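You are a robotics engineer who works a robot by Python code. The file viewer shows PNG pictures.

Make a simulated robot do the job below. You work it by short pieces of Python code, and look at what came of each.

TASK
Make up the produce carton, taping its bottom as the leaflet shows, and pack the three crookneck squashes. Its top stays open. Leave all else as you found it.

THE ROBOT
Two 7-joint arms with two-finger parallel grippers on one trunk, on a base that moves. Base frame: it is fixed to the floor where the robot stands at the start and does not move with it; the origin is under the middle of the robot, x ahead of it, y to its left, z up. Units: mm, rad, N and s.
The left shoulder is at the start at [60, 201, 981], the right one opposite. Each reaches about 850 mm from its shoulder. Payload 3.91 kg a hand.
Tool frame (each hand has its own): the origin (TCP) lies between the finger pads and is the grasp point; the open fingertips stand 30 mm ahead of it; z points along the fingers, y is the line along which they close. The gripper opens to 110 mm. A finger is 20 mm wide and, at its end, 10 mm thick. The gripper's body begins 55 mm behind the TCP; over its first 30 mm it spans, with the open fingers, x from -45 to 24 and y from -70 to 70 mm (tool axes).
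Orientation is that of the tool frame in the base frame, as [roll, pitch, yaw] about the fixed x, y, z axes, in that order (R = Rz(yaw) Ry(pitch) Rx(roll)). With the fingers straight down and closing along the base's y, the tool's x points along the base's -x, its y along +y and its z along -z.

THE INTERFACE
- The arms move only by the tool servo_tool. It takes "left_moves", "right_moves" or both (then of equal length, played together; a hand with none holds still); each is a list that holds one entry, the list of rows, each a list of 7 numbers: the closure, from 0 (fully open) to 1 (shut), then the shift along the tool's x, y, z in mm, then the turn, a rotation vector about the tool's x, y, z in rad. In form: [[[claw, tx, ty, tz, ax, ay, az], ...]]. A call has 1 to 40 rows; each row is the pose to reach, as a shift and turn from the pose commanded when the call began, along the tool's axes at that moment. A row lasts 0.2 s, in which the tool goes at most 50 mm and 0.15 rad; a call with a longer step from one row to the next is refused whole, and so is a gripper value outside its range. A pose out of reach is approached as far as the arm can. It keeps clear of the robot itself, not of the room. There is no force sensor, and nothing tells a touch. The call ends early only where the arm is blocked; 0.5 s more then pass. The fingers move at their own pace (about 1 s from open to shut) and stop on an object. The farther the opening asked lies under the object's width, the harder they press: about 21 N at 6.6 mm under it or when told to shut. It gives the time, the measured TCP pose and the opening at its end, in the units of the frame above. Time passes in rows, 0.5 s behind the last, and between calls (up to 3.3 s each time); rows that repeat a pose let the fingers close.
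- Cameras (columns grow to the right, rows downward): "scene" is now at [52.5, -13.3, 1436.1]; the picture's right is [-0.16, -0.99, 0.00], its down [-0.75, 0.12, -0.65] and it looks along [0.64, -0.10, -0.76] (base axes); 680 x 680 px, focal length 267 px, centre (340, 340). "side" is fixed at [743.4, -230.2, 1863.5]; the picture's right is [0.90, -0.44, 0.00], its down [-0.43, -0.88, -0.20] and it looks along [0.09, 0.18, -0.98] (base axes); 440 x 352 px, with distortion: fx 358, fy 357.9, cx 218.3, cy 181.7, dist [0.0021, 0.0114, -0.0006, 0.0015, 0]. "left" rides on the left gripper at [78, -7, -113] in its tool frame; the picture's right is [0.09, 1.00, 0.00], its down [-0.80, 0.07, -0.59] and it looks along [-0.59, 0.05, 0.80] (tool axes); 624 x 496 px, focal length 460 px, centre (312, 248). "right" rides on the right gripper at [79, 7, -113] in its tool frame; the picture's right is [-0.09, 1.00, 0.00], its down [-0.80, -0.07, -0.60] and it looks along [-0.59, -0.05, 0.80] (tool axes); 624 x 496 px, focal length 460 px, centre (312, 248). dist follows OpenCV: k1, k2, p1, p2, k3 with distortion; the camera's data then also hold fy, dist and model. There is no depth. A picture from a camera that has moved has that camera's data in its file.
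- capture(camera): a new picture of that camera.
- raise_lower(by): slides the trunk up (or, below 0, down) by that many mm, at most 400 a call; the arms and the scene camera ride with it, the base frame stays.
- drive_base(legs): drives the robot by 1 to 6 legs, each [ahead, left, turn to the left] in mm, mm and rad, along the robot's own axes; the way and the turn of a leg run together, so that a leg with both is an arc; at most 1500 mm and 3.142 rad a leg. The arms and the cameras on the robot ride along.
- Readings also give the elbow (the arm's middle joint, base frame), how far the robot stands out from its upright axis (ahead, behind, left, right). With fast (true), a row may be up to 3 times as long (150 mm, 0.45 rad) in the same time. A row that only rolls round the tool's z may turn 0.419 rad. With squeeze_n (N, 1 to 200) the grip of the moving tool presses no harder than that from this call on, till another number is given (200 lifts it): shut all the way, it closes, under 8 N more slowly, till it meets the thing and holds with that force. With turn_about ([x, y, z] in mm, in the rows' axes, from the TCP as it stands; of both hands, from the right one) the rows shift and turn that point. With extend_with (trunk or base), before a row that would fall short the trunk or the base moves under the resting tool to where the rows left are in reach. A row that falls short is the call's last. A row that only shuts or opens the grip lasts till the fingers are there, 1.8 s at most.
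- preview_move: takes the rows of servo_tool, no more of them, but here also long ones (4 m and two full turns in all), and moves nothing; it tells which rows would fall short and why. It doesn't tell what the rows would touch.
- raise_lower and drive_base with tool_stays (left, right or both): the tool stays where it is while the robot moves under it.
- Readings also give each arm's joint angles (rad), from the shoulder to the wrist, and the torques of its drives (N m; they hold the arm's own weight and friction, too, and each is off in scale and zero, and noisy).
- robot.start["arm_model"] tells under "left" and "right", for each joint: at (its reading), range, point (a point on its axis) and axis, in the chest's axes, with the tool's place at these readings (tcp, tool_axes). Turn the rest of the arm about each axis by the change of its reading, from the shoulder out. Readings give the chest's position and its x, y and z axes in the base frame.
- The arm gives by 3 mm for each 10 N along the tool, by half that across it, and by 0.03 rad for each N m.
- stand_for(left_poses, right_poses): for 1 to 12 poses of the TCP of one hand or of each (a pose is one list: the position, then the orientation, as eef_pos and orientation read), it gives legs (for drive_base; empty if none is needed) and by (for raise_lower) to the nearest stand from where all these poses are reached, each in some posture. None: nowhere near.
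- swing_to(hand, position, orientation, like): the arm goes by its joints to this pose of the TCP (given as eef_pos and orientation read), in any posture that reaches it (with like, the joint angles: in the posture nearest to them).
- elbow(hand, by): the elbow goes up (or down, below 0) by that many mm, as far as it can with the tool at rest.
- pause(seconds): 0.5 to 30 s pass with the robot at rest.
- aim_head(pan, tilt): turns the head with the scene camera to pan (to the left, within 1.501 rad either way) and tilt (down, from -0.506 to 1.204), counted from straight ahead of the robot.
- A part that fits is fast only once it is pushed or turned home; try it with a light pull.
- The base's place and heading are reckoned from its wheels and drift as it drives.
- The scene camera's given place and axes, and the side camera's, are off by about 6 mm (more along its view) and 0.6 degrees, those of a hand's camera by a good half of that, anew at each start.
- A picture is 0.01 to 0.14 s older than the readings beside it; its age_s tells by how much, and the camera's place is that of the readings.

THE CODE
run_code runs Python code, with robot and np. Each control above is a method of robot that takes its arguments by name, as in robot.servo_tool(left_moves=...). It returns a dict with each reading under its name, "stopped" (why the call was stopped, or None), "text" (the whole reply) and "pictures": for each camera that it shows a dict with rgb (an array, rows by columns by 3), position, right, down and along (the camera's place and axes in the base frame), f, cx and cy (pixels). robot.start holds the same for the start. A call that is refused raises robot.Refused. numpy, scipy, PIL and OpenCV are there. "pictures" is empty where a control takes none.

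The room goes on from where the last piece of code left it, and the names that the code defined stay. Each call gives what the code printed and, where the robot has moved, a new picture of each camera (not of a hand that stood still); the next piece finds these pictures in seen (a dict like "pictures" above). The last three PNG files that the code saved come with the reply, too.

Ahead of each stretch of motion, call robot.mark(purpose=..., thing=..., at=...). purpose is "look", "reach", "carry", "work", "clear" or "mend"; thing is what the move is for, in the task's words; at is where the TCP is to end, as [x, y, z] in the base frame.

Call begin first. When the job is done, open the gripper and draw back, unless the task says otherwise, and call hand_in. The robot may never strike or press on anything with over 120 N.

Request:
begin()

```text
The code runs in /workdir/runs/start0.
time_s: 0.0
left_eef_pos: [414.6, 164.2, 955.9]
left_orientation: [3.141, 0.001, -3.141]
left_gripper_width: 109.9
left_joint angles: [-0.253, 0.304, 0.019, 1.826, -0.379, 1.138, 0.454]
left_joint torques: [-3.36, -9.75, 1.47, -5.83, 0.1, -0.14, 0.09]
left_elbow: [159.7, 285.8, 1290.3]
right_eef_pos: [369.2, -248.9, 998.0]
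right_orientation: [3.141, -0.001, -3.141]
right_gripper_width: 110.1
right_joint angles: [-0.033, 0.054, 0.07, 1.885, -0.37, 1.26, 0.229]
right_joint torques: [-2.46, -6.09, 2.55, -5.8, -0.01, 0.05, -0.06]
right_elbow: [77.7, -317.2, 1301.6]
trunk travel left (down, up): [-425.0, 165.0]
robot x, y, heading: [3.0, 1.4, -0.001]
stands out: [465.0, 287.0, 356.0, 383.0]
chest position: [1.6, 0.1, 980.9]
chest axes: [[1.0, 0.0, -0.0014], [0.0, 1.0, 0.0002], [0.0014, -0.0002, 1.0]]
head pan, tilt: [-0.161, 0.857]
at 0 s; pictures: scene, right, left, side
```

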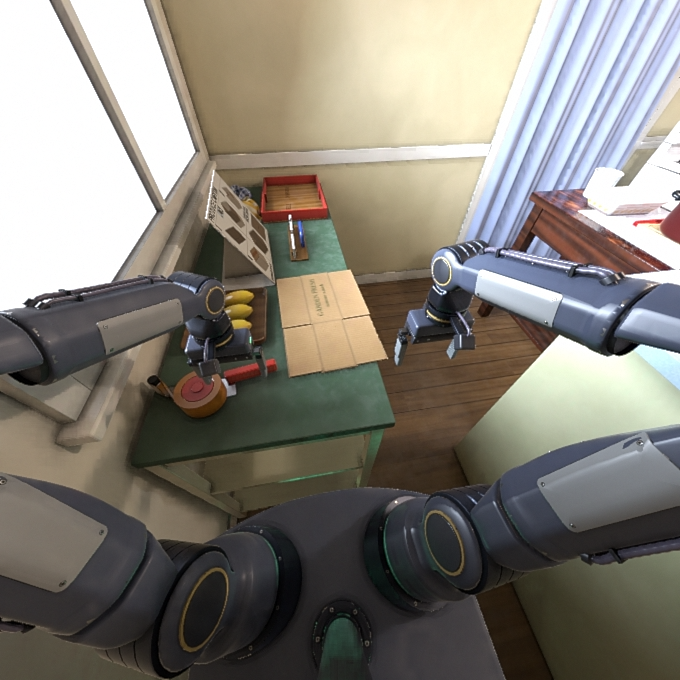

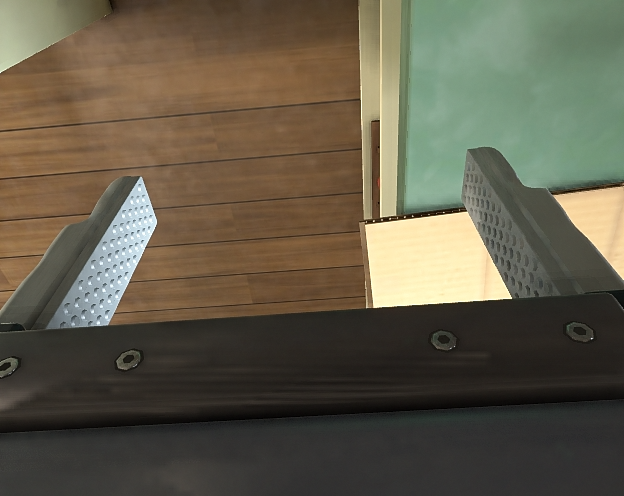

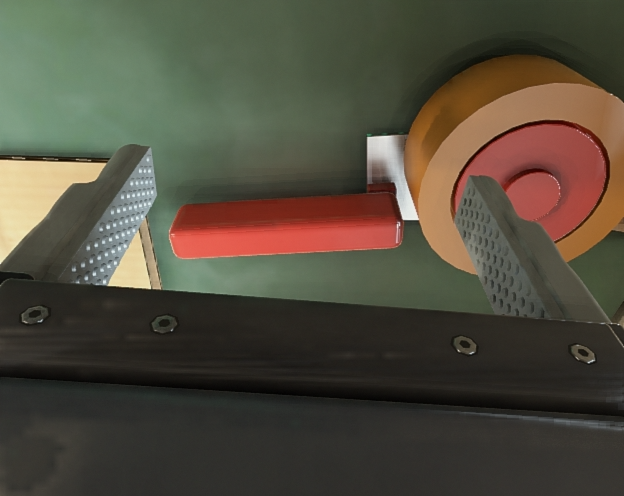

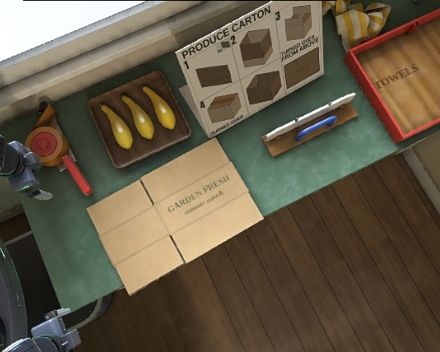

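```python
import cv2, json
from PIL import Image
print(robot.start.keys())
P=robot.start['pictures']
for k,v in P.items():
    print(k,{a:(b if a!='rgb' else b.shape) for a,b in v.items()})
def crop(img,x0,y0,x1,y1,s,name):
    im=Image.fromarray(img[y0:y1,x0:x1]).resize(((x1-x0)*s,(y1-y0)*s),Image.LANCZOS); im.save(name)
crop(P['side']['rgb'],165,0,335,145,7,'a.png')
crop(P['side']['rgb'],0,0,440,352,3,'b.png')
crop(P['scene']['rgb'],120,150,420,480,4,'c.png')
print(robot.start['arm_model'])
```

```text
dict_keys(['stopped', 'text', 'time_s', 'left_eef_pos', 'left_orientation', 'left_gripper_width', 'left_joint angles', 'left_joint torques', 'left_elbow', 'right_eef_pos', 'right_orientation', 'right_gripper_width', 'right_joint angles', 'right_joint torques', 'right_elbow', 'trunk travel left (down, up)', 'robot x, y, heading', 'stands out', 'chest position', 'chest axes', 'head pan, tilt', 'pictures', 'arm_model'])
scene {'position': array([  52.5,  -13.3, 1436.1]), 'right': array([-0.1597, -0.9872,  0.    ]), 'down': array([-0.7474,  0.1209, -0.6533]), 'along': array([ 0.6449, -0.1043, -0.7571]), 'f': 266.6, 'cx': 340.0, 'cy': 340.0, 'age_s': 0.032, 'rgb': (680, 680, 3)}
right {'position': array([ 291.1, -243.9, 1110.8]), 'right': array([0.0887, 0.996 , 0.001 ]), 'down': array([ 0.8012, -0.0719,  0.5941]), 'along': array([ 0.5918, -0.0519, -0.8044]), 'f': 460.1, 'cx': 312.0, 'cy': 248.0, 'age_s': 0.033, 'rgb': (496, 624, 3)}
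left {'position': array([ 336. ,  156.3, 1069.4]), 'right': array([-8.770e-02,  9.961e-01,  8.000e-04]), 'down': array([0.8017, 0.0701, 0.5936]), 'along': array([ 0.5912,  0.0527, -0.8048]), 'f': 460.1, 'cx': 312.0, 'cy': 248.0, 'age_s': 0.051, 'rgb': (496, 624, 3)}
side {'position': array([ 743.4, -230.2, 1863.5]), 'right': array([ 0.8987, -0.4385,  0.    ]), 'down': array([-0.4295, -0.8803, -0.2016]), 'along': array([ 0.0884,  0.1812, -0.9795]), 'f': 358.0, 'cx': 218.3, 'cy': 181.7, 'fy': 357.9, 'dist': array([ 0.0021,  0.0114, -0.0006,  0.0015,  0.    ]), 'model': 'radial', 'age_s': 0.106, 'rgb': (352, 440, 3)}
{'left': {'at': [-0.25272, 0.30456, 0.01902, 1.82509, -0.37909, 1.13778, 0.45361], 'range': [[-2.25147, 2.25147], [-1.46608, 2.05949], [-2.56563, 2.56563], [0.03491, 2.6529], [-2.86234, 2.86234], [-2.00713, 2.00713], [-3.00197, 3.00197]], 'point': [[58.9, 146.4, -150.9], [58.7, 201.6, 0.3], [88.0, 227.6, 93.8], [156.4, 288.4, 312.0], [237.9, 248.7, 270.2], [411.2, 164.3, 181.5], [411.3, 164.3, 111.5]], 'axis': [[-0.0013, 0.3431, 0.9393], [0.2505, 0.9095, -0.3318], [-0.2891, -0.2569, -0.9222], [0.268, 0.9031, -0.3355], [-0.8168, 0.3977, 0.4181], [0.4381, 0.899, 0.0007], [-0.0019, 0.0002, 1.0]], 'slides': [False, False, False, False, False, False, False], 'tcp': [411.6, 164.3, -23.5], 'tool_axes': [[-1.0, -0.0001, -0.0019], [-0.0001, 1.0, -0.0002], [0.0019, -0.0002, -1.0]]}, 'right': {'at': [-0.03368, 0.05393, 0.06981, 1.88583, -0.37036, 1.26048, 0.22811], 'range': [[-2.25147, 2.25147], [-1.46608, 2.05949], [-2.56563, 2.56563], [0.03491, 2.6529], [-2.86234, 2.86234], [-2.00713, 2.00713], [-3.00197, 3.00197]], 'point': [[58.9, -146.1, -150.9], [58.7, -201.2, 0.3], [64.0, -235.7, 95.5], [76.4, -316.3, 317.7], [169.1, -294.8, 287.3], [366.0, -249.2, 222.8], [366.1,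 -249.2, 152.8]], 'axis': [[0.0013, 0.3427, -0.9395], [-0.0342, 0.9389, 0.3425], [0.0525, -0.3405, 0.9388], [-0.1037, 0.9331, 0.3443], [0.9281, 0.2152, -0.3039], [-0.2261, 0.9741, -0.0006], [0.0017, -0.0002, -1.0]], 'slides': [False, False, False, False, False, False, False], 'tcp': [366.3, -249.2, 17.8], 'tool_axes': [[-1.0, 0.0001, -0.0017], [0.0001, 1.0, -0.0002], [0.0017, -0.0002, -1.0]]}}
at 0 s; pictures: a.png, b.png, c.png
```

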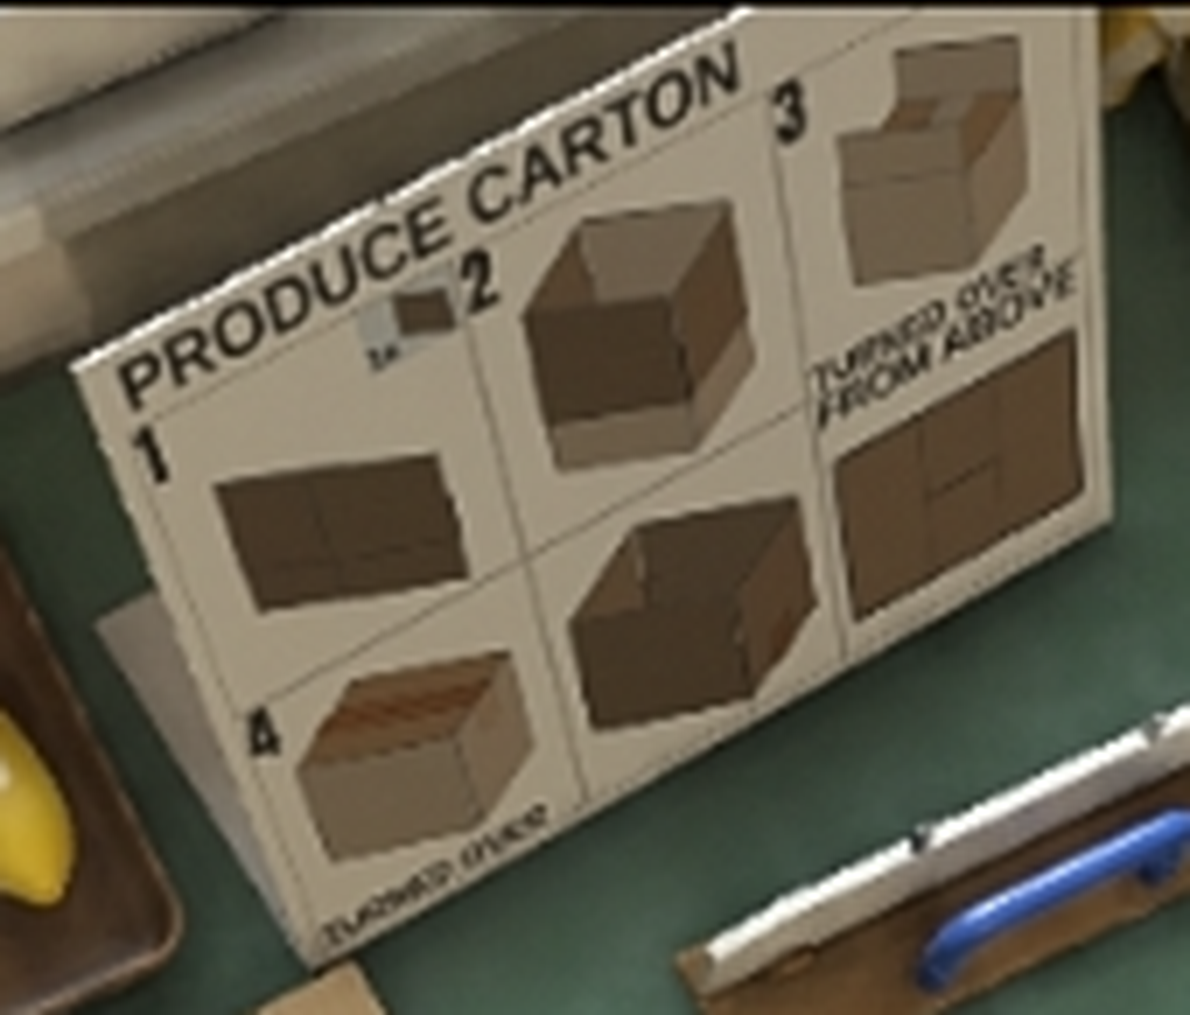

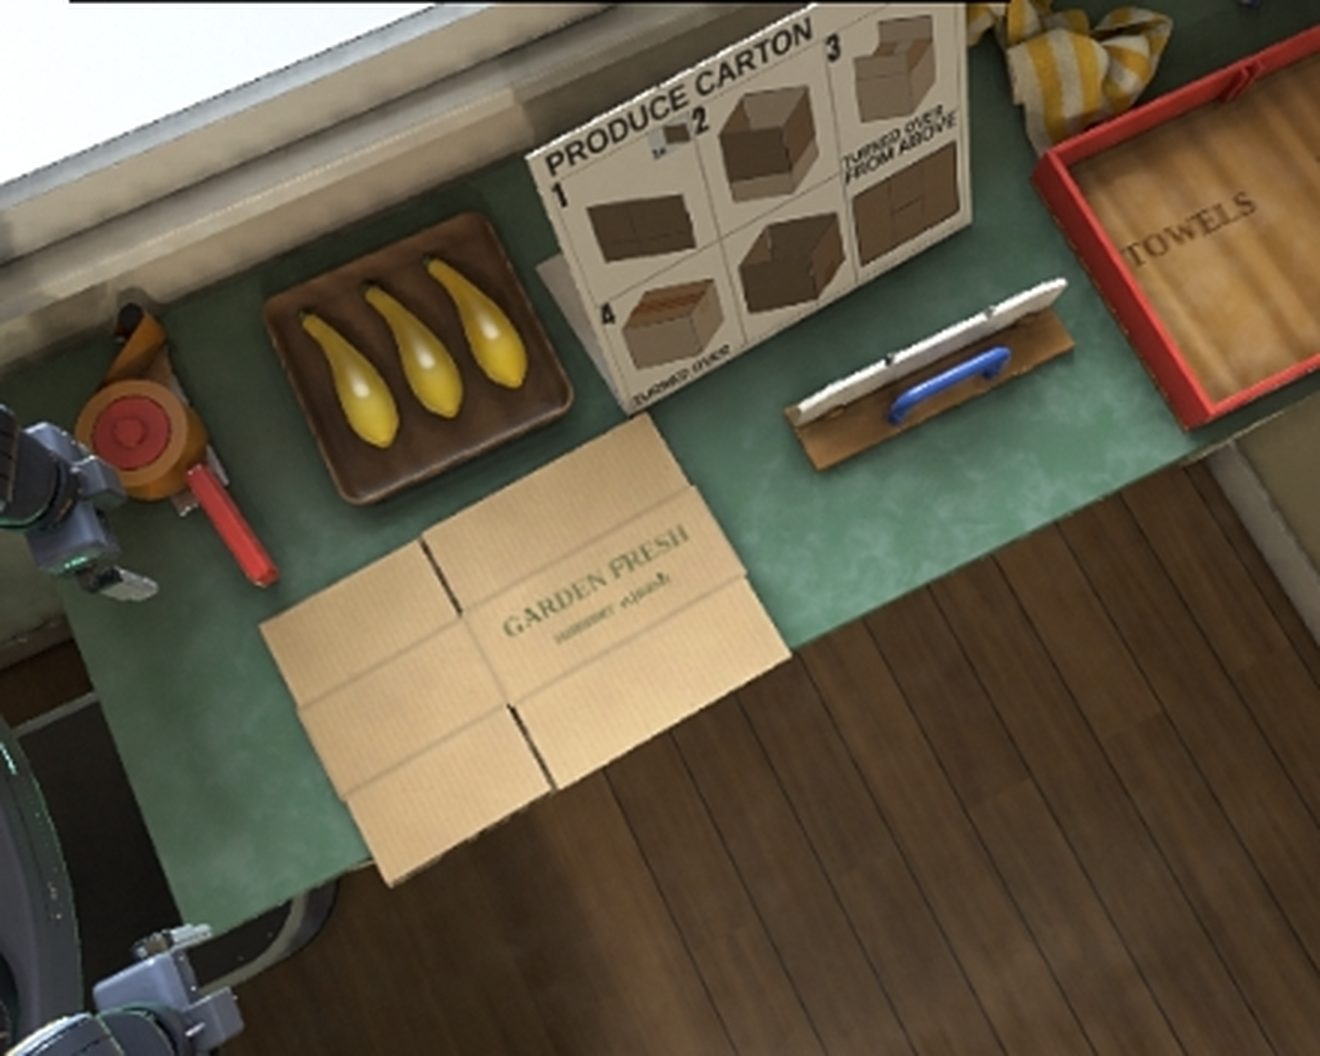

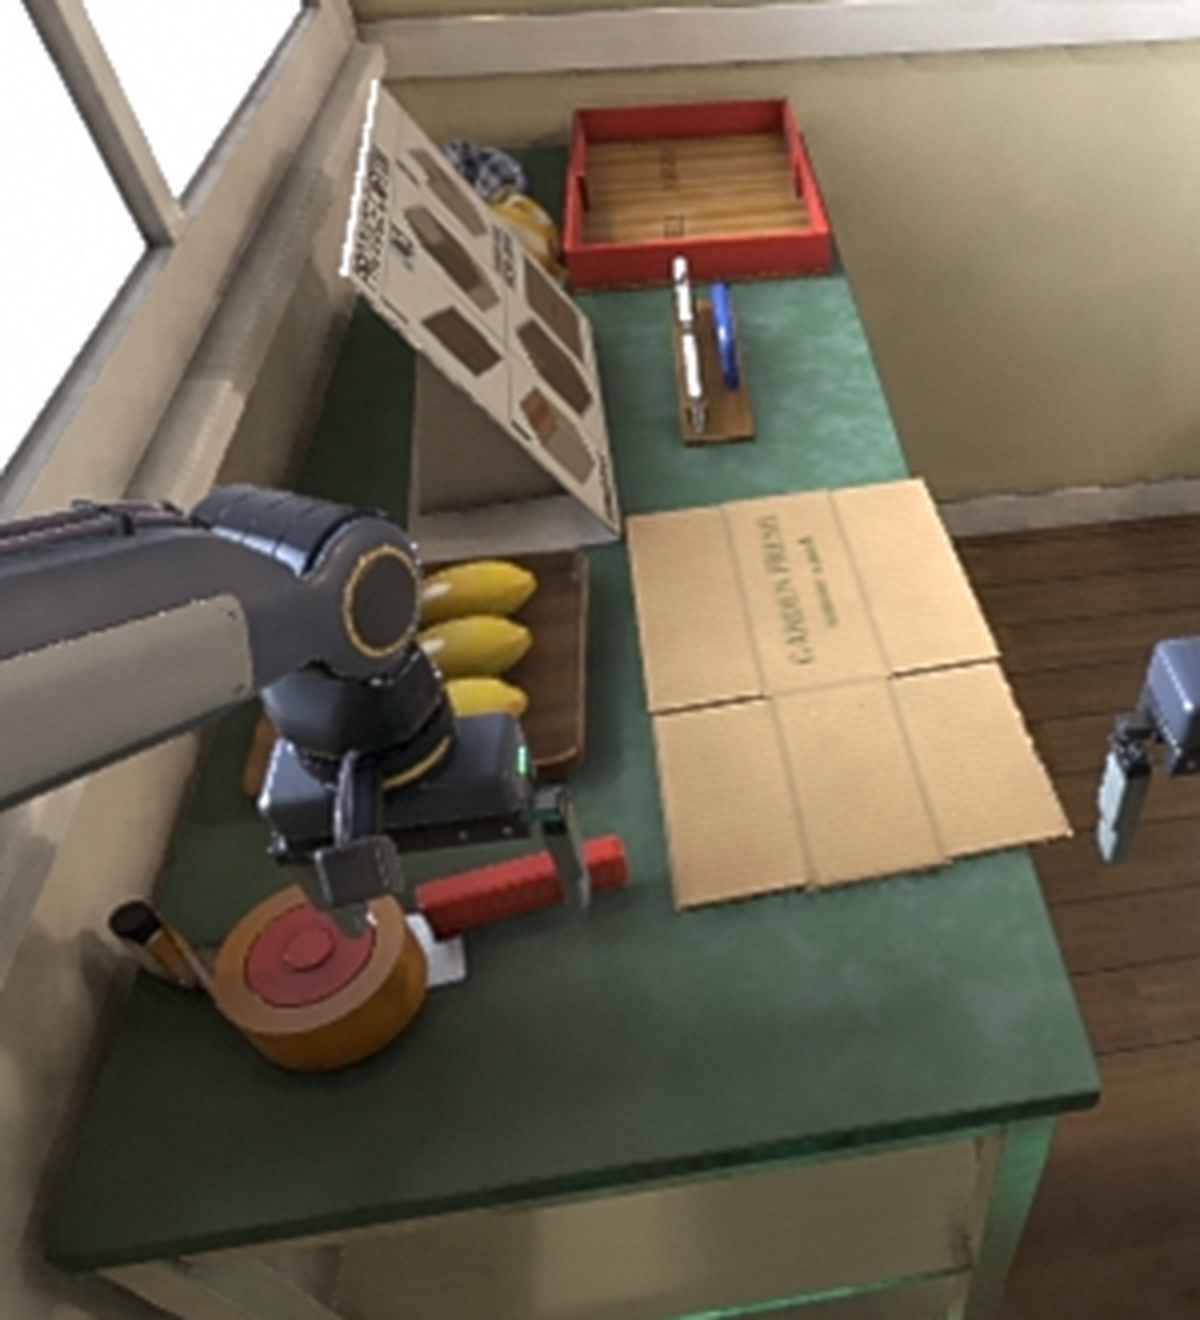

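```python
from scipy.spatial.transform import Rotation as Rot
np.set_printoptions(precision=1,suppress=True,linewidth=160)
def ray(c,u,v):
    if 'dist' in c:
        K=np.array([[c['f'],0,c['cx']],[0,c.get('fy',c['f']),c['cy']],[0,0,1.]])
        p=cv2.undistortPoints(np.array([[[u,v]]],float),K,np.array(c['dist'],float))[0,0]
        x,y=p
    else:
        x=(u-c['cx'])/c['f']; y=(v-c['cy'])/c['f']
    d=np.array(c['along'])+x*np.array(c['right'])+y*np.array(c['down'])
    return np.array(c['position'],float),d/np.linalg.norm(d)
def onz(c,u,v,z):
    o,d=ray(c,u,v); return o+d*(z-o[2])/d[2]
def onplane(c,u,v,p0,n):
    o,d=ray(c,u,v); n=np.array(n,float); return o+d*np.dot(np.array(p0)-o,n)/np.dot(d,n)
def tri(*obs):
    A=np.zeros((3,3));b=np.zeros(3);rs=[]
    for c,u,v in obs:
        o,d=ray(c,u,v);M=np.eye(3)-np.outer(d,d);A+=M;b+=M@o;rs.append((o,M))
    p=np.linalg.solve(A,b)
    return p,[round(float(np.linalg.norm(M@(p-o))),1) for o,M in rs]
def proj(c,p):
    q=np.array(p,float)-c['position']
    x=q@c['right']/(q@c['along']);y=q@c['down']/(q@c['along'])
    if 'dist' in c:
        k1,k2,p1,p2,k3=c['dist'];r2=x*x+y*y;s=1+k1*r2+k2*r2*r2+k3*r2**3
        x,y=x*s+2*p1*x*y+p2*(r2+2*x*x),y*s+p1*(r2+2*y*y)+2*p2*x*y
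    return np.array([c['cx']+c['f']*x,c['cy']+c.get('fy',c['f'])*y])
def cap(cam,n=1):
    r=robot.capture(camera=cam); c=dict(r['pictures'][cam])
    if n>1:
        acc=c['rgb'].astype(float)
        for i in range(n-1): acc+=robot.capture(camera=cam)['pictures'][cam]['rgb']
        c['rgb']=(acc/n).astype(np.uint8)
    return c
S0=cap('side',8); C0=cap('scene',8); L0=cap('left',3); R0=cap('right',3)
print(S0.keys())
sc=lambda u,v:(C0,120+u/4,150+v/4)
sd=lambda u,v:(S0,u/3,v/3)
for n,a,b in [('near left',(677,909),(260,625)),('near right',(1072,833),(390,885)),('far right',(921,478),(791,655)),('far left',(626,517),(644,411)),('slot L in',(766,696),(461,613)),('slot R in',(892,676),(511,705)),('table NR',(1098,1092),(195,935)),('wood near R',(753,437),(820,470)),('wood near L',(685,443),(785,410)),('handle end',(622,858),(265,580)),('hub',(308,945),(125,428)),('leaf bl',(620,540),(628,412)),('leaf tl',(343,273),(528,155))]:
    print(n,*tri(sc(*a),sd(*b)))
crop(S0['rgb'],165,0,335,145,7,'a.png')
crop(S0['rgb'],250,80,370,170,9,'b.png')
crop(S0['rgb'],10,90,110,205,9,'c.png')
```

```text
dict_keys(['position', 'right', 'down', 'along', 'f', 'cx', 'cy', 'fy', 'dist', 'model', 'age_s', 'rgb'])
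near left [458.8  57.7 832. ] [0.6, 0.6]
near right [ 477.2 -219.4  833.2] [0.3, 0.3]
far right [ 905.8 -192.4  839.6] [1.4, 1.4]
far left [885.8  86.9 841.9] [0.7, 0.7]
slot L in [639.1 -18.7 840.1] [0.4, 0.4]
slot R in [ 646.  -119.4  839.4] [0.4, 0.4]
table NR [ 295.2 -183.   823.3] [1.7, 1.7]
wood near R [1018.7  -40.4  828.6] [1.8, 1.8]
wood near L [1015.3   29.1  831.1] [0.9, 0.9]
handle end [486.5  88.6 858.9] [1.0, 1.0]
hub [430.  269.  890.2] [2.2, 2.2]
leaf bl [872.6  96.3 827.3] [0.6, 0.6]
leaf tl [ 861.5  242.7 1088.1] [0.1, 0.1]
at 0 s; pictures: a.png, b.png, c.png
```

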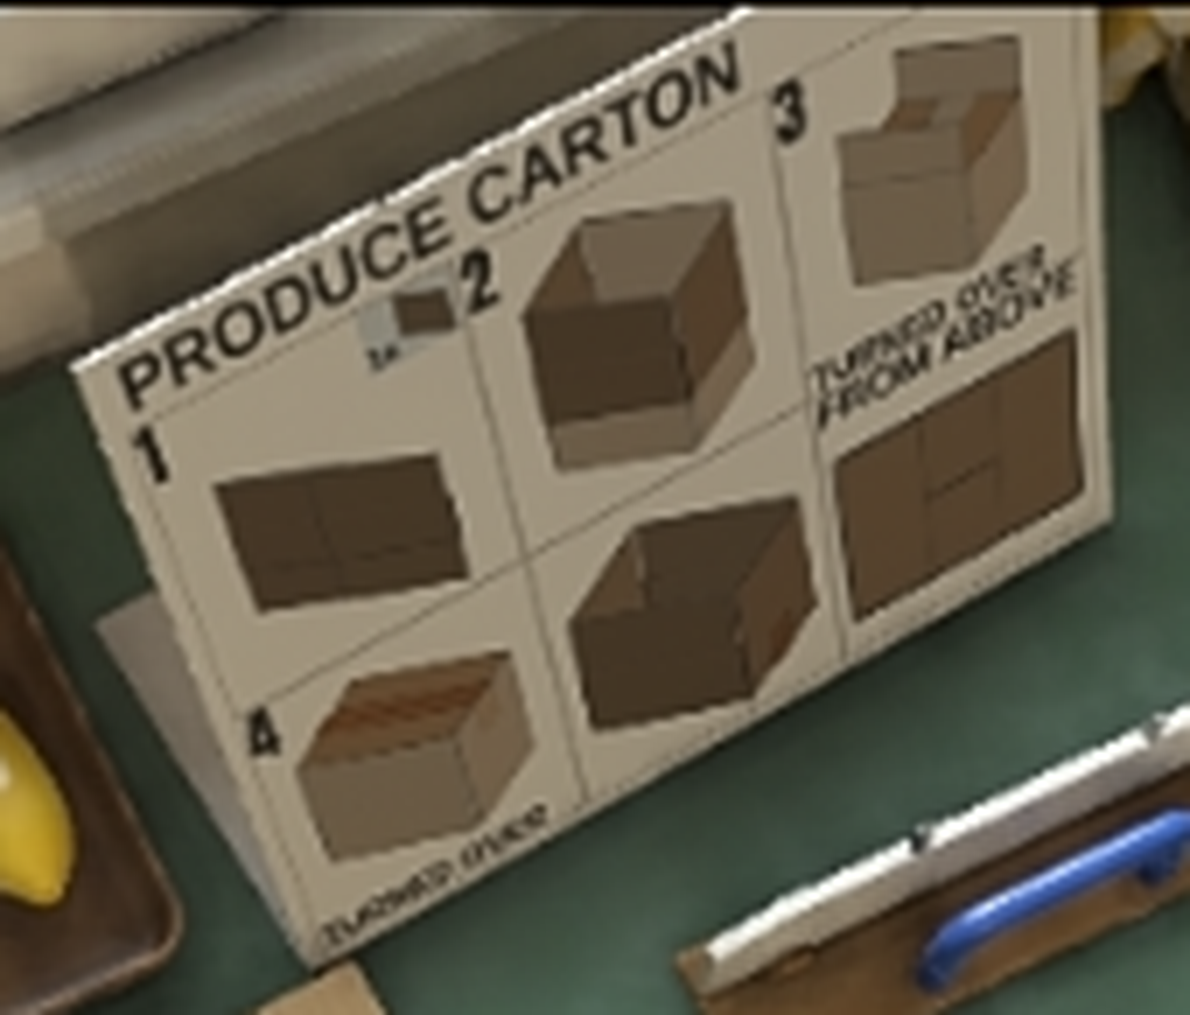

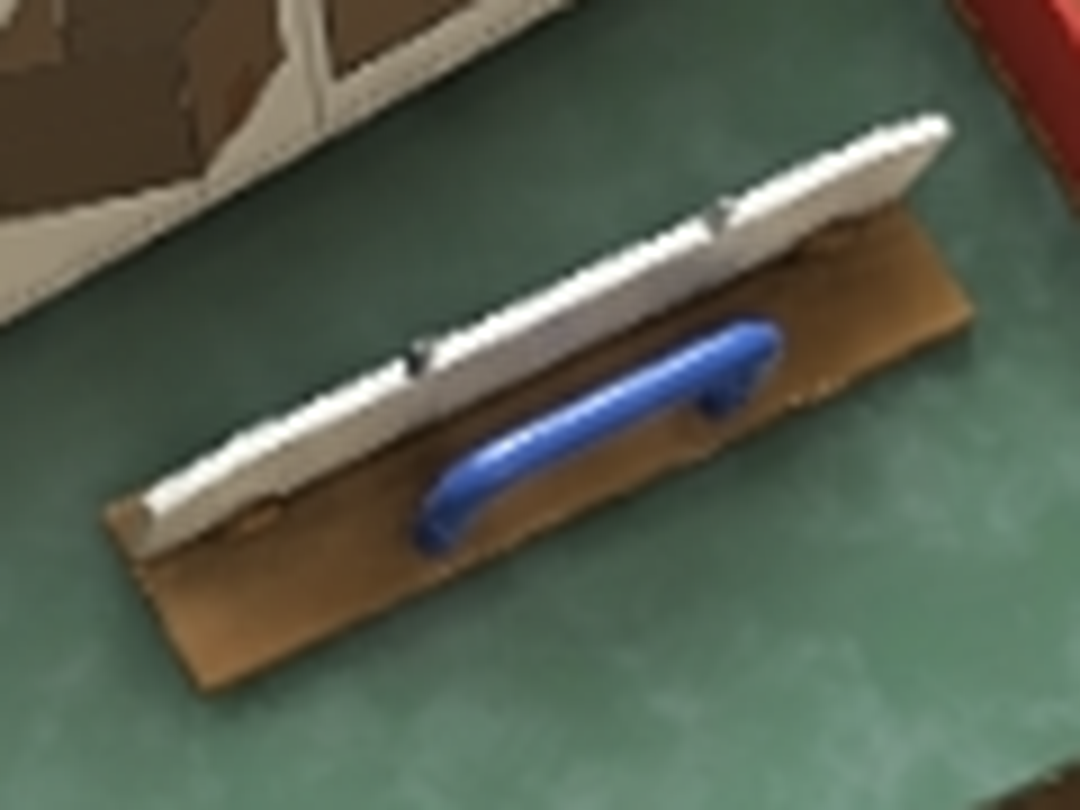

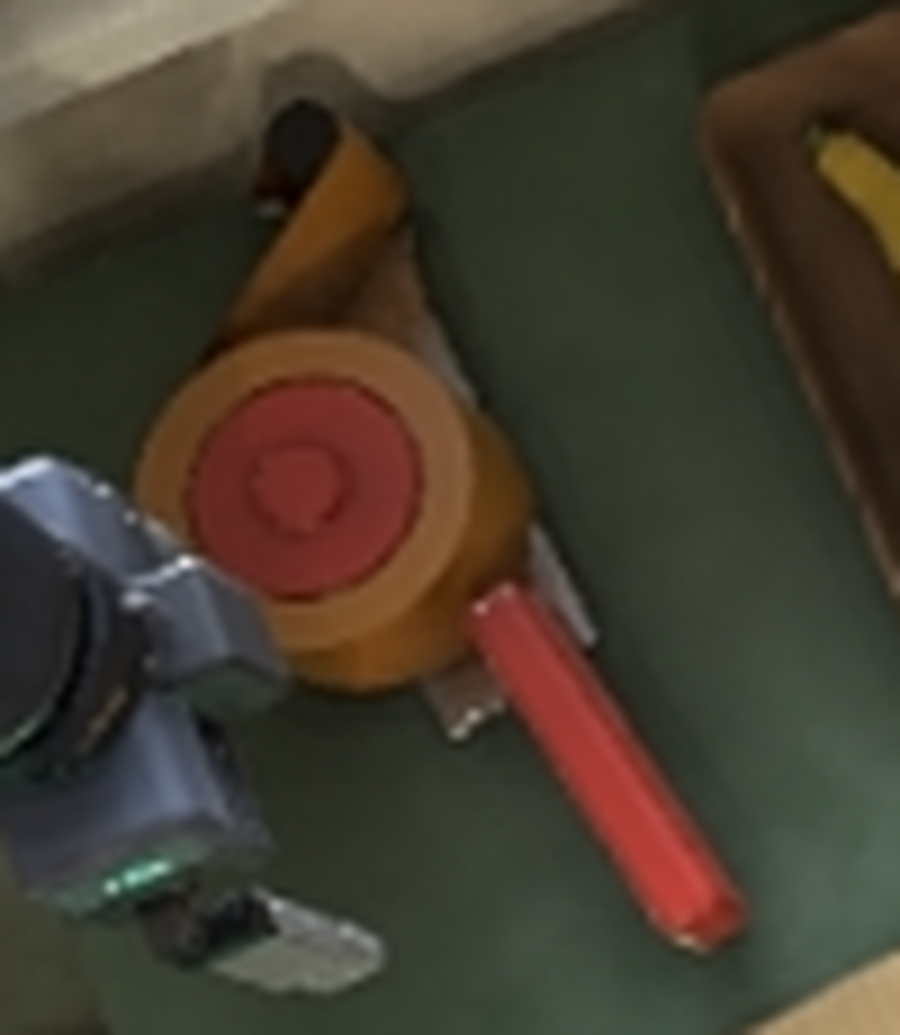

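```python
bl=np.array([872.6,96.3,827.3]); tl=np.array([861.5,242.7,1088.1]); br=onz(S0,970/3,222/3,827.3); print(br)
ex=(br-bl); W=np.linalg.norm(ex); ex/=W; ey=tl-bl; H=np.linalg.norm(ey); ey/=H; print(W,H,ex@ey)
def rect(c,o,ex,ey,W,H,s):
    us,vs=np.meshgrid(np.arange(int(W*s))/s,H-np.arange(int(H*s))/s)
    pts=o+us[...,None]*ex+vs[...,None]*ey
    q=pts-c['position']; d=q@c['along']; x=q@c['right']/d; y=q@c['down']/d
    if 'dist' in c:
        k1,k2,p1,p2,k3=c['dist'];r2=x*x+y*y;k=1+k1*r2+k2*r2*r2
        x,y=x*k+2*p1*x*y+p2*(r2+2*x*x),y*k+p1*(r2+2*y*y)+2*p2*x*y
    mx=(c['cx']+c['f']*x).astype(np.float32); my=(c['cy']+c.get('fy',c['f'])*y).astype(np.float32)
    mx[d<0]=-10
    return cv2.remap(c['rgb'],mx,my,cv2.INTER_CUBIC)
im=rect(S0,bl,ex,ey,W,H,3.5); Image.fromarray(np.clip(im*1.5,0,255).astype(np.uint8)).save('a.png')
for n,u,v in [('green corner',455,448),('green up',545,355),('green near',520,590),('wall base l',357,285),('wall base r',440,275),('wood leg',485,315)]:
    print(n,onz(C0,u,v,0))
crop(C0['rgb'],340,150,680,680,2,'b.png')
crop(R0['rgb'],330,150,624,330,4,'c.png')
```

```text
[1284.9  127.5  827.3]
413.5050909259691 299.2871697884825 -0.0001091449583332742
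green corner [ 436.5 -689.6    0. ]
green up [  920.9 -1562.9     0. ]
green near [-119.2 -702.6    0. ]
wall base l [1873.  -456.8    0. ]
wall base r [ 1895.5 -1224.2     0. ]
wood leg [ 1348.9 -1360.1     0. ]
at 0 s; pictures: a.png, b.png, c.png
```

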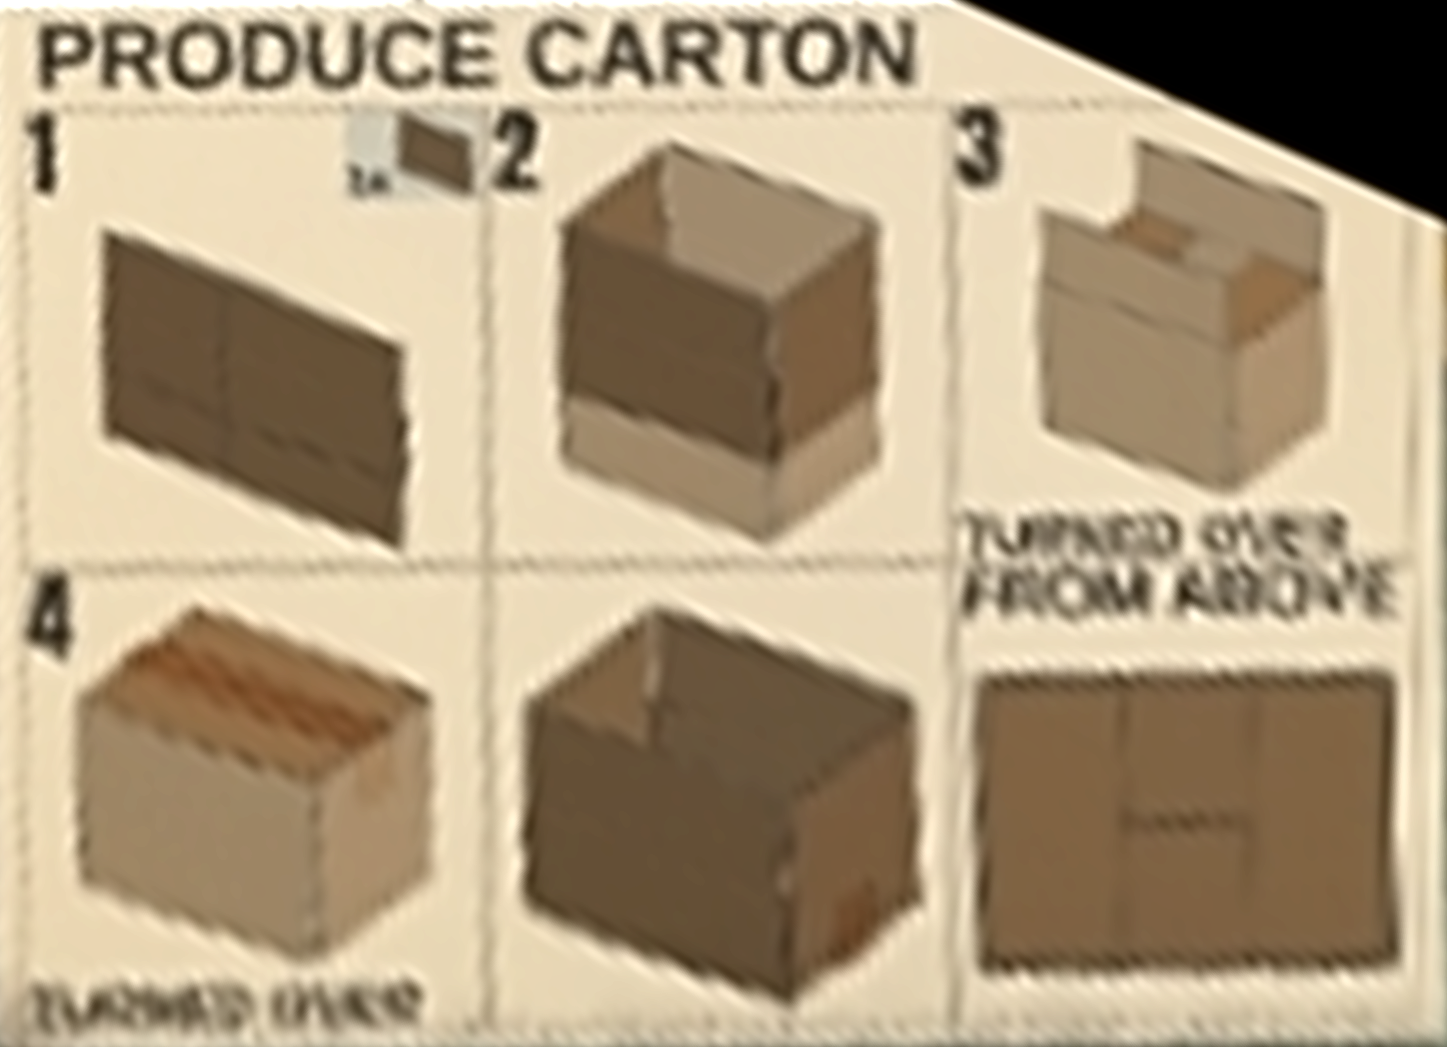

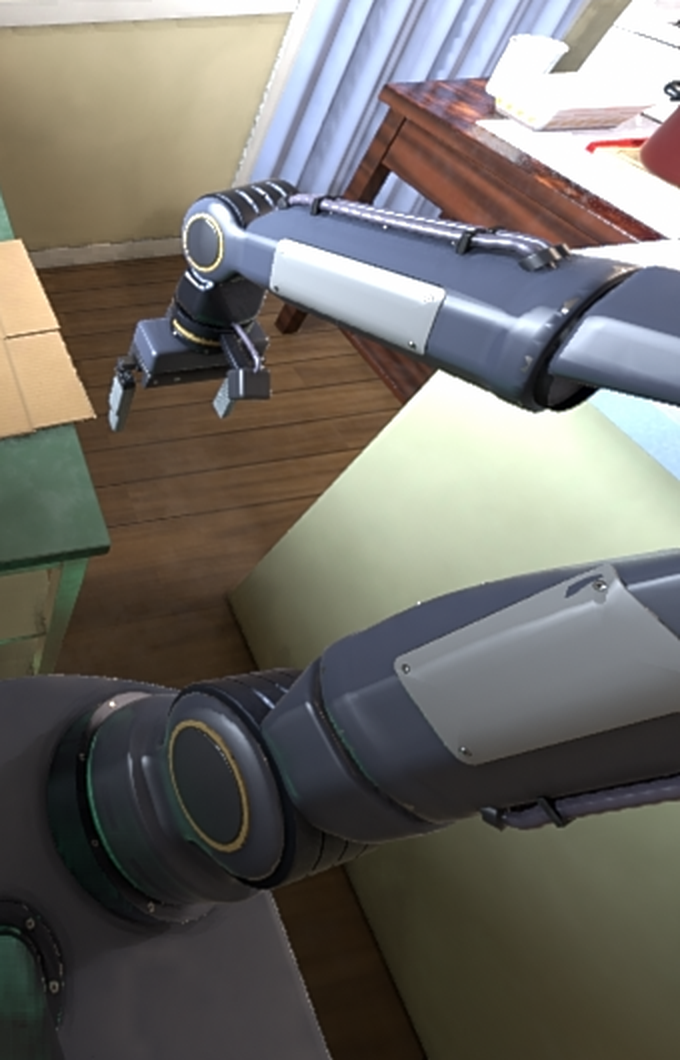

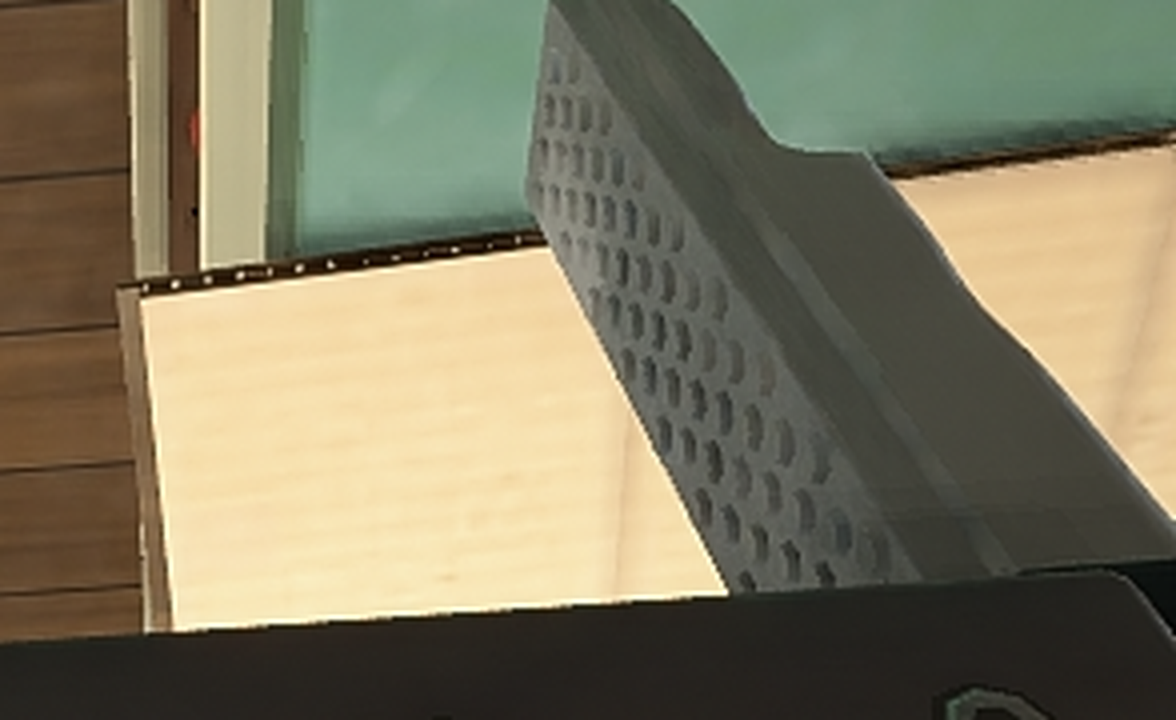

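```python
crop(C0['rgb'],135,345,295,430,8,'a.png')
im=S0['rgb'][92:150,15:85].astype(float); im=255*(im/255)**0.6
Image.fromarray(im.astype(np.uint8)).resize((70*16,58*16),Image.BICUBIC).save('b.png')
crop(L0['rgb'],150,30,624,330,3,'c.png')
```

```text
at 0 s; pictures: a.png, b.png, c.png
```

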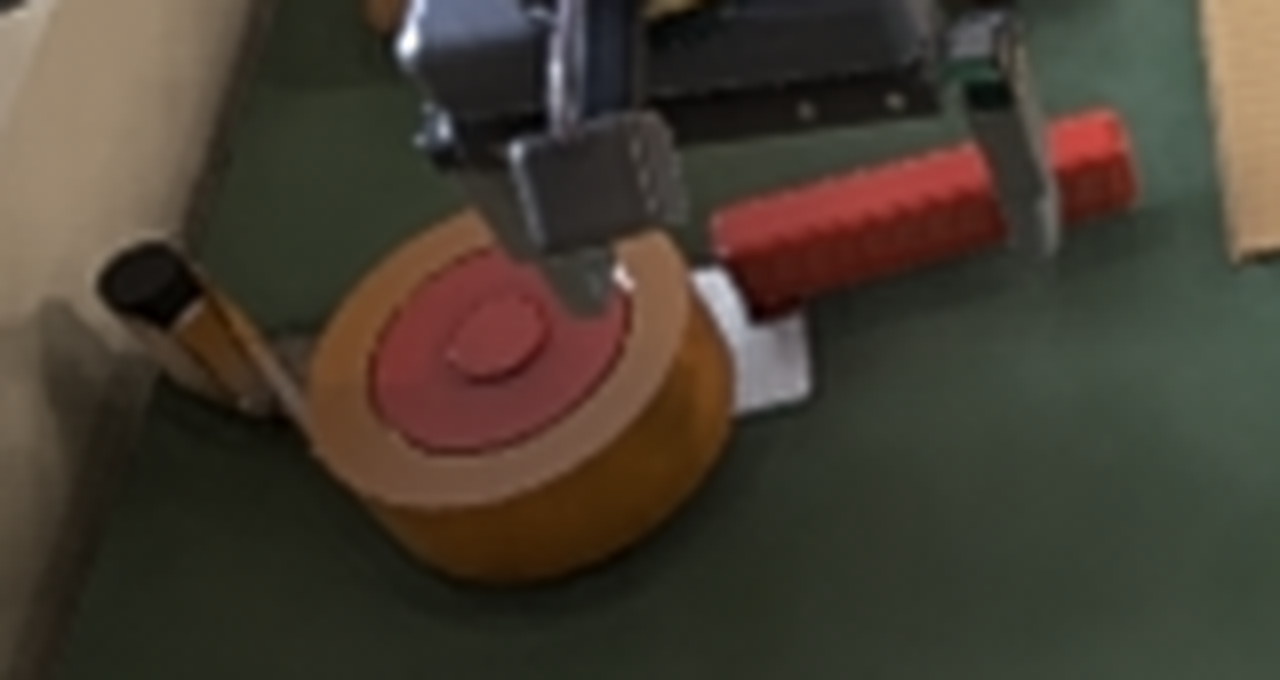

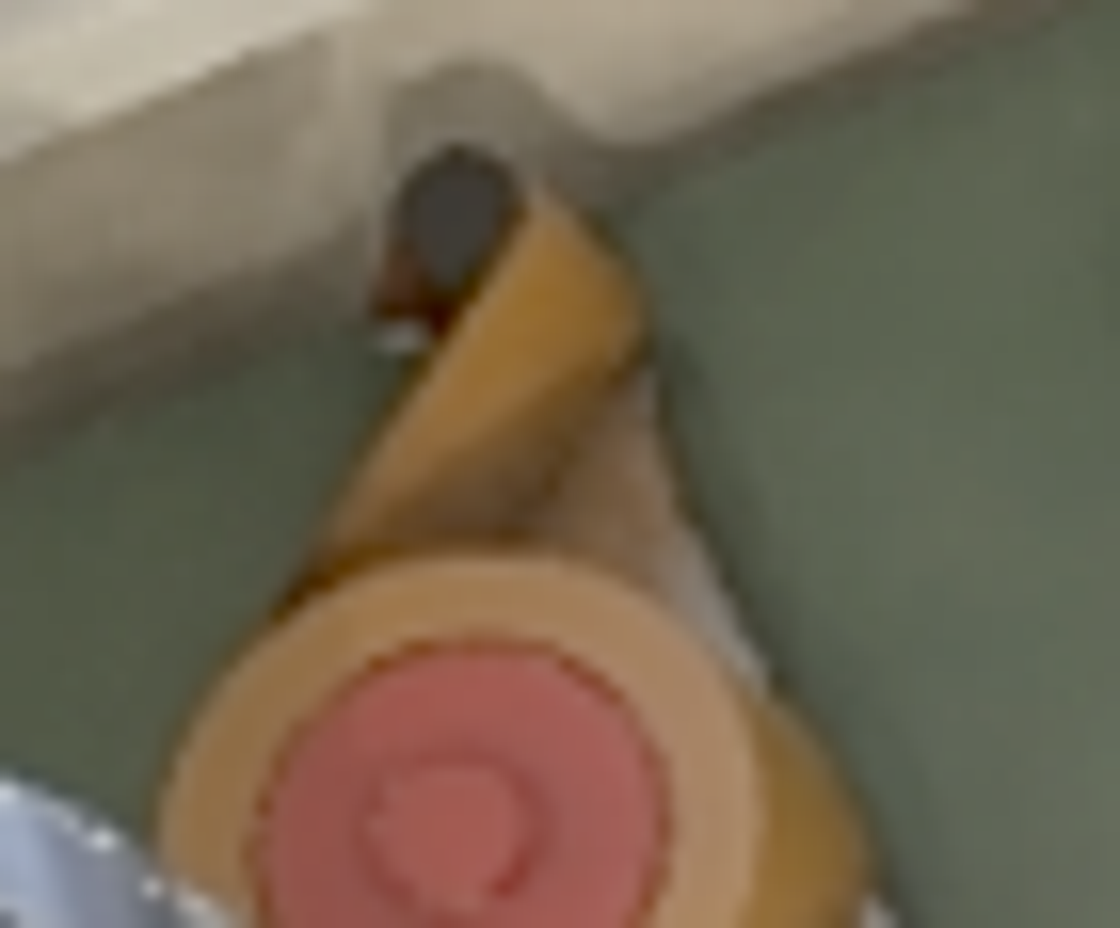

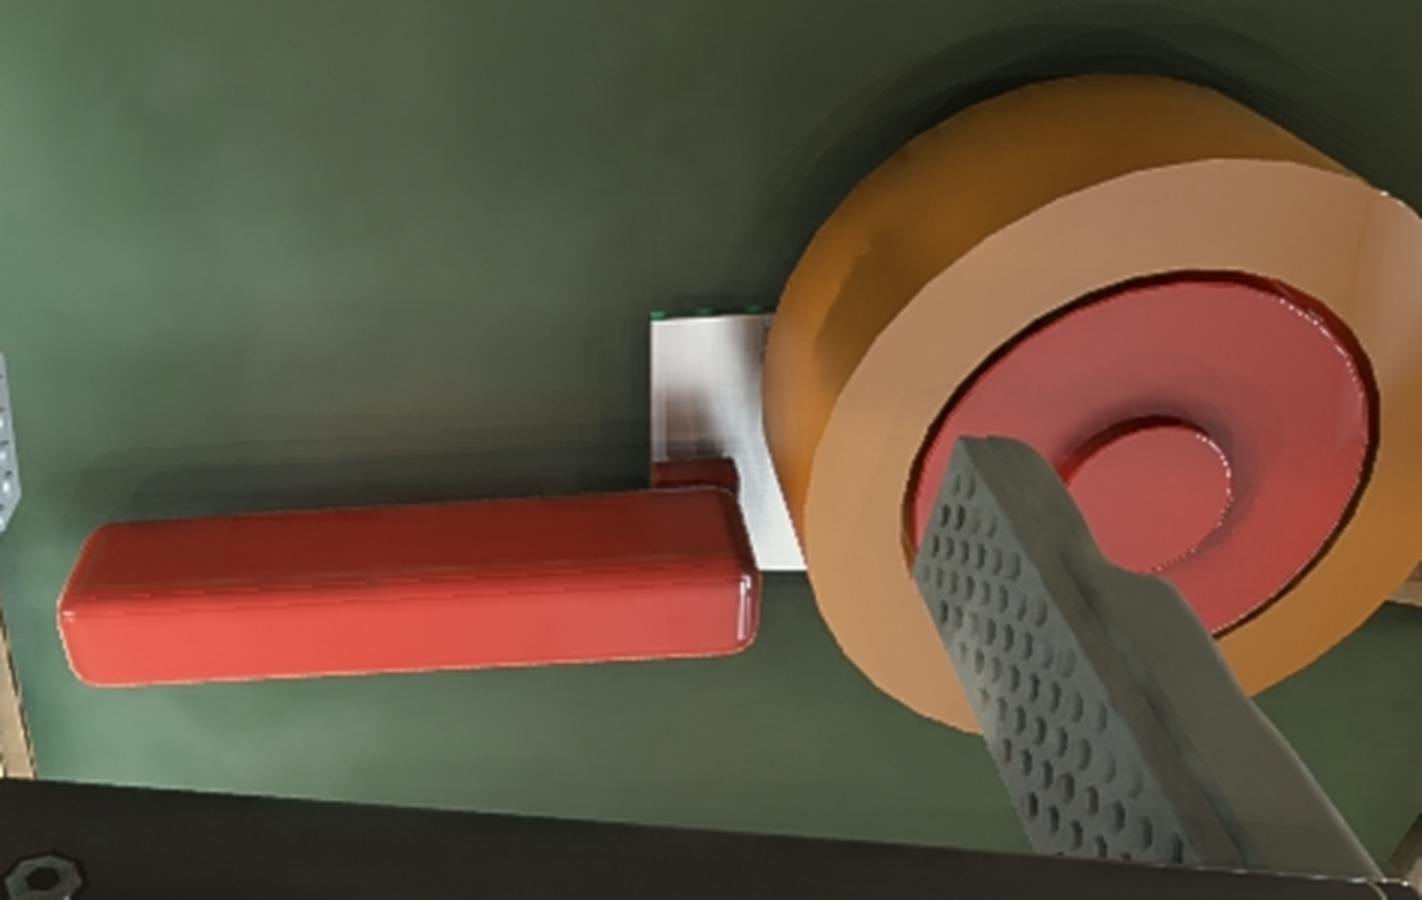

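```python
a=lambda u,v:(C0,135+u/8,345+v/8)
b=lambda u,v:(S0,15+u/16,92+v/16)
l=lambda u,v:(L0,150+u/3,30+v/3)
s9=lambda u,v:(S0,10+u/9,90+v/9)
print('roller top',tri(a(150,283),b(455,212)))
print('hub',tri(a(497,335),b(445,830),l(1148,497)))
print('plate corner near',tri(a(810,397),l(651,320),s9(455,738)))
print('plate corner far',tri(l(651,571),s9(597,640)))
print('handle end top',tri(a(1125,145),l(65,612)), 'handle root top',tri(a(722,250),l(748,575),s9(475,608)))
for n,p in [('h end near top',(65,612)),('h end far top',(88,685)),('h root near top',(748,572)),('h root far top',(750,648))]:
    print(n,onz(*l(*p),868))
for n,p in [('h end near bot',(100,523)),('h root near bot',(728,488))]:
    print(n,onz(*l(*p),838))
print('plate edge',[onz(*s9(*p),826) for p in [(597,640),(540,520),(478,400),(420,270),(410,215)]])
print('table corners',[onz(*sc(*p),824) for p in [(1098,1092),(47,1253),(843,277),(345,320),(140,970)]])
print('table edge side',[onz(*sd(*p),824) for p in [(195,935),(1190,462),(790,650),(62,600),(0,380),(250,270)]])
print('tray',[onz(*sd(*p),840) for p in [(345,503),(575,405),(480,210),(262,297)]])
print('squash',[onz(*sd(*p),850) for p in [(385,447),(303,312),(450,418),(367,283),(515,388),(427,255)]])

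AM=robot.start['arm_model']
def chest_of(r): return np.array(r['chest position'],float),np.array(r['chest axes'],float).T
def fk_c(side,q):
    m=AM[side]; R=np.eye(3); t=np.zeros(3); pts=[];axs=[]
    for i in range(7):
        p=np.array(m['point'][i]); ax=np.array(m['axis'][i]); ax=ax/np.linalg.norm(ax)
        pts.append(R@p+t); axs.append(R@ax)
        Ri=Rot.from_rotvec(ax*(q[i]-m['at'][i])).as_matrix()
        t=t+R@(p-Ri@p); R=R@Ri
    return R@np.array(m['tcp'])+t, R@np.array(m['tool_axes']).T, np.array(pts), np.array(axs)
for s in ['left','right']:
    p,R,pts,axs=fk_c(s,AM[s]['at']); print(s,np.linalg.norm(np.diff(pts,axis=0),axis=1), np.linalg.norm(pts[3]-pts[1]),np.linalg.norm(pts[5]-pts[3]),np.linalg.norm(p-pts[5]))
    print(fk_c(s,np.zeros(7))[2], fk_c(s,np.zeros(7))[0]); print(fk_c(s,np.zeros(7))[1])
```

```text
roller top (array([471.4, 381.1, 879.4]), [1.5, 1.5])
hub (array([430.8, 267.2, 886.9]), [1.0, 1.1, 1.8])
plate corner near (array([430.2, 193.5, 831.6]), [1.6, 2.9, 1.8])
plate corner far (array([484.5, 202.2, 834.5]), [0.9, 0.9])
handle end top (array([492.6,  89.9, 854.8]), [1.5, 1.5]) handle root top (array([462.1, 212.9, 869.8]), [0.5, 0.2, 0.5])
h end near top [481.2  94.3 868. ]
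h end far top [497.4  97.  868. ]
h root near top [462.4 213.3 868. ]
h root far top [478.4 216.9 868. ]
h end near bot [481.   93.8 838. ]
h root near bot [462.6 214.1 838. ]
plate edge [array([482.2, 204.8, 826. ]), array([480.3, 252. , 826. ]), array([476.8, 300.7, 826. ]), array([475.8, 352.9, 826. ]), array([479.8, 373.1, 826. ])]
table corners [array([ 294.4, -184.4,  824. ]), array([297.6, 404.4, 824. ]), array([1365. , -178.9,  824. ]), array([1349.9,  414.9,  824. ]), array([473. , 404.5, 824. ])]
table edge side [array([ 296.2, -181.5,  824. ]), array([1355.5, -196.4,  824. ]), array([ 909.3, -188.5,  824. ]), array([291.6, 167.1, 824. ]), array([311.9, 409.3, 824. ]), array([585.8, 410.7, 824. ])]
tray [array([580.8, 130.4, 840. ]), array([826.7, 122.7, 840. ]), array([828.1, 358.5, 840. ]), array([588.2, 367.8, 840. ])]
squash [array([639.6, 162. , 850. ]), array([620.9, 328.7, 850. ]), array([709.1, 161.3, 850. ]), array([691.2, 329.4, 850. ]), array([779.8, 161.5, 850. ]), array([758.3, 330.8, 850. ])]
left [161.  101.4 236.6  99.8 212.2  70. ] 337.98878679624863 312.0161854776127 205.000390243531
[[  58.9  146.4 -150.9]
 [  58.7  201.6    0.3]
 [  58.6  236.3   95.5]
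 [  58.3  317.5  317.8]
 [  58.2  351.8  411.5]
 [  57.9  424.6  610.9]
 [  57.9  448.6  676.6]] [ 57.7 494.9 803.4]
[[ 1.   0.  -0. ]
 [ 0.   0.9  0.3]
 [ 0.  -0.3  0.9]]
right [160.9 101.4 236.7  99.9 212.2  70. ] 338.08883447993367 312.052207170531 205.0002195120776
[[  58.9 -146.1 -150.9]
 [  58.7 -201.2    0.3]
 [  58.5 -235.9   95.6]
 [  58.2 -317.   317.9]
 [  58.1 -351.3  411.8]
 [  57.8 -424.1  611. ]
 [  57.7 -448.1  676.8]] [  57.6 -494.3  803.6]
[[ 1.  -0.  -0. ]
 [ 0.   0.9 -0.3]
 [ 0.   0.3  0.9]]
at 0 s; pictures: none, as the robot has not moved
```

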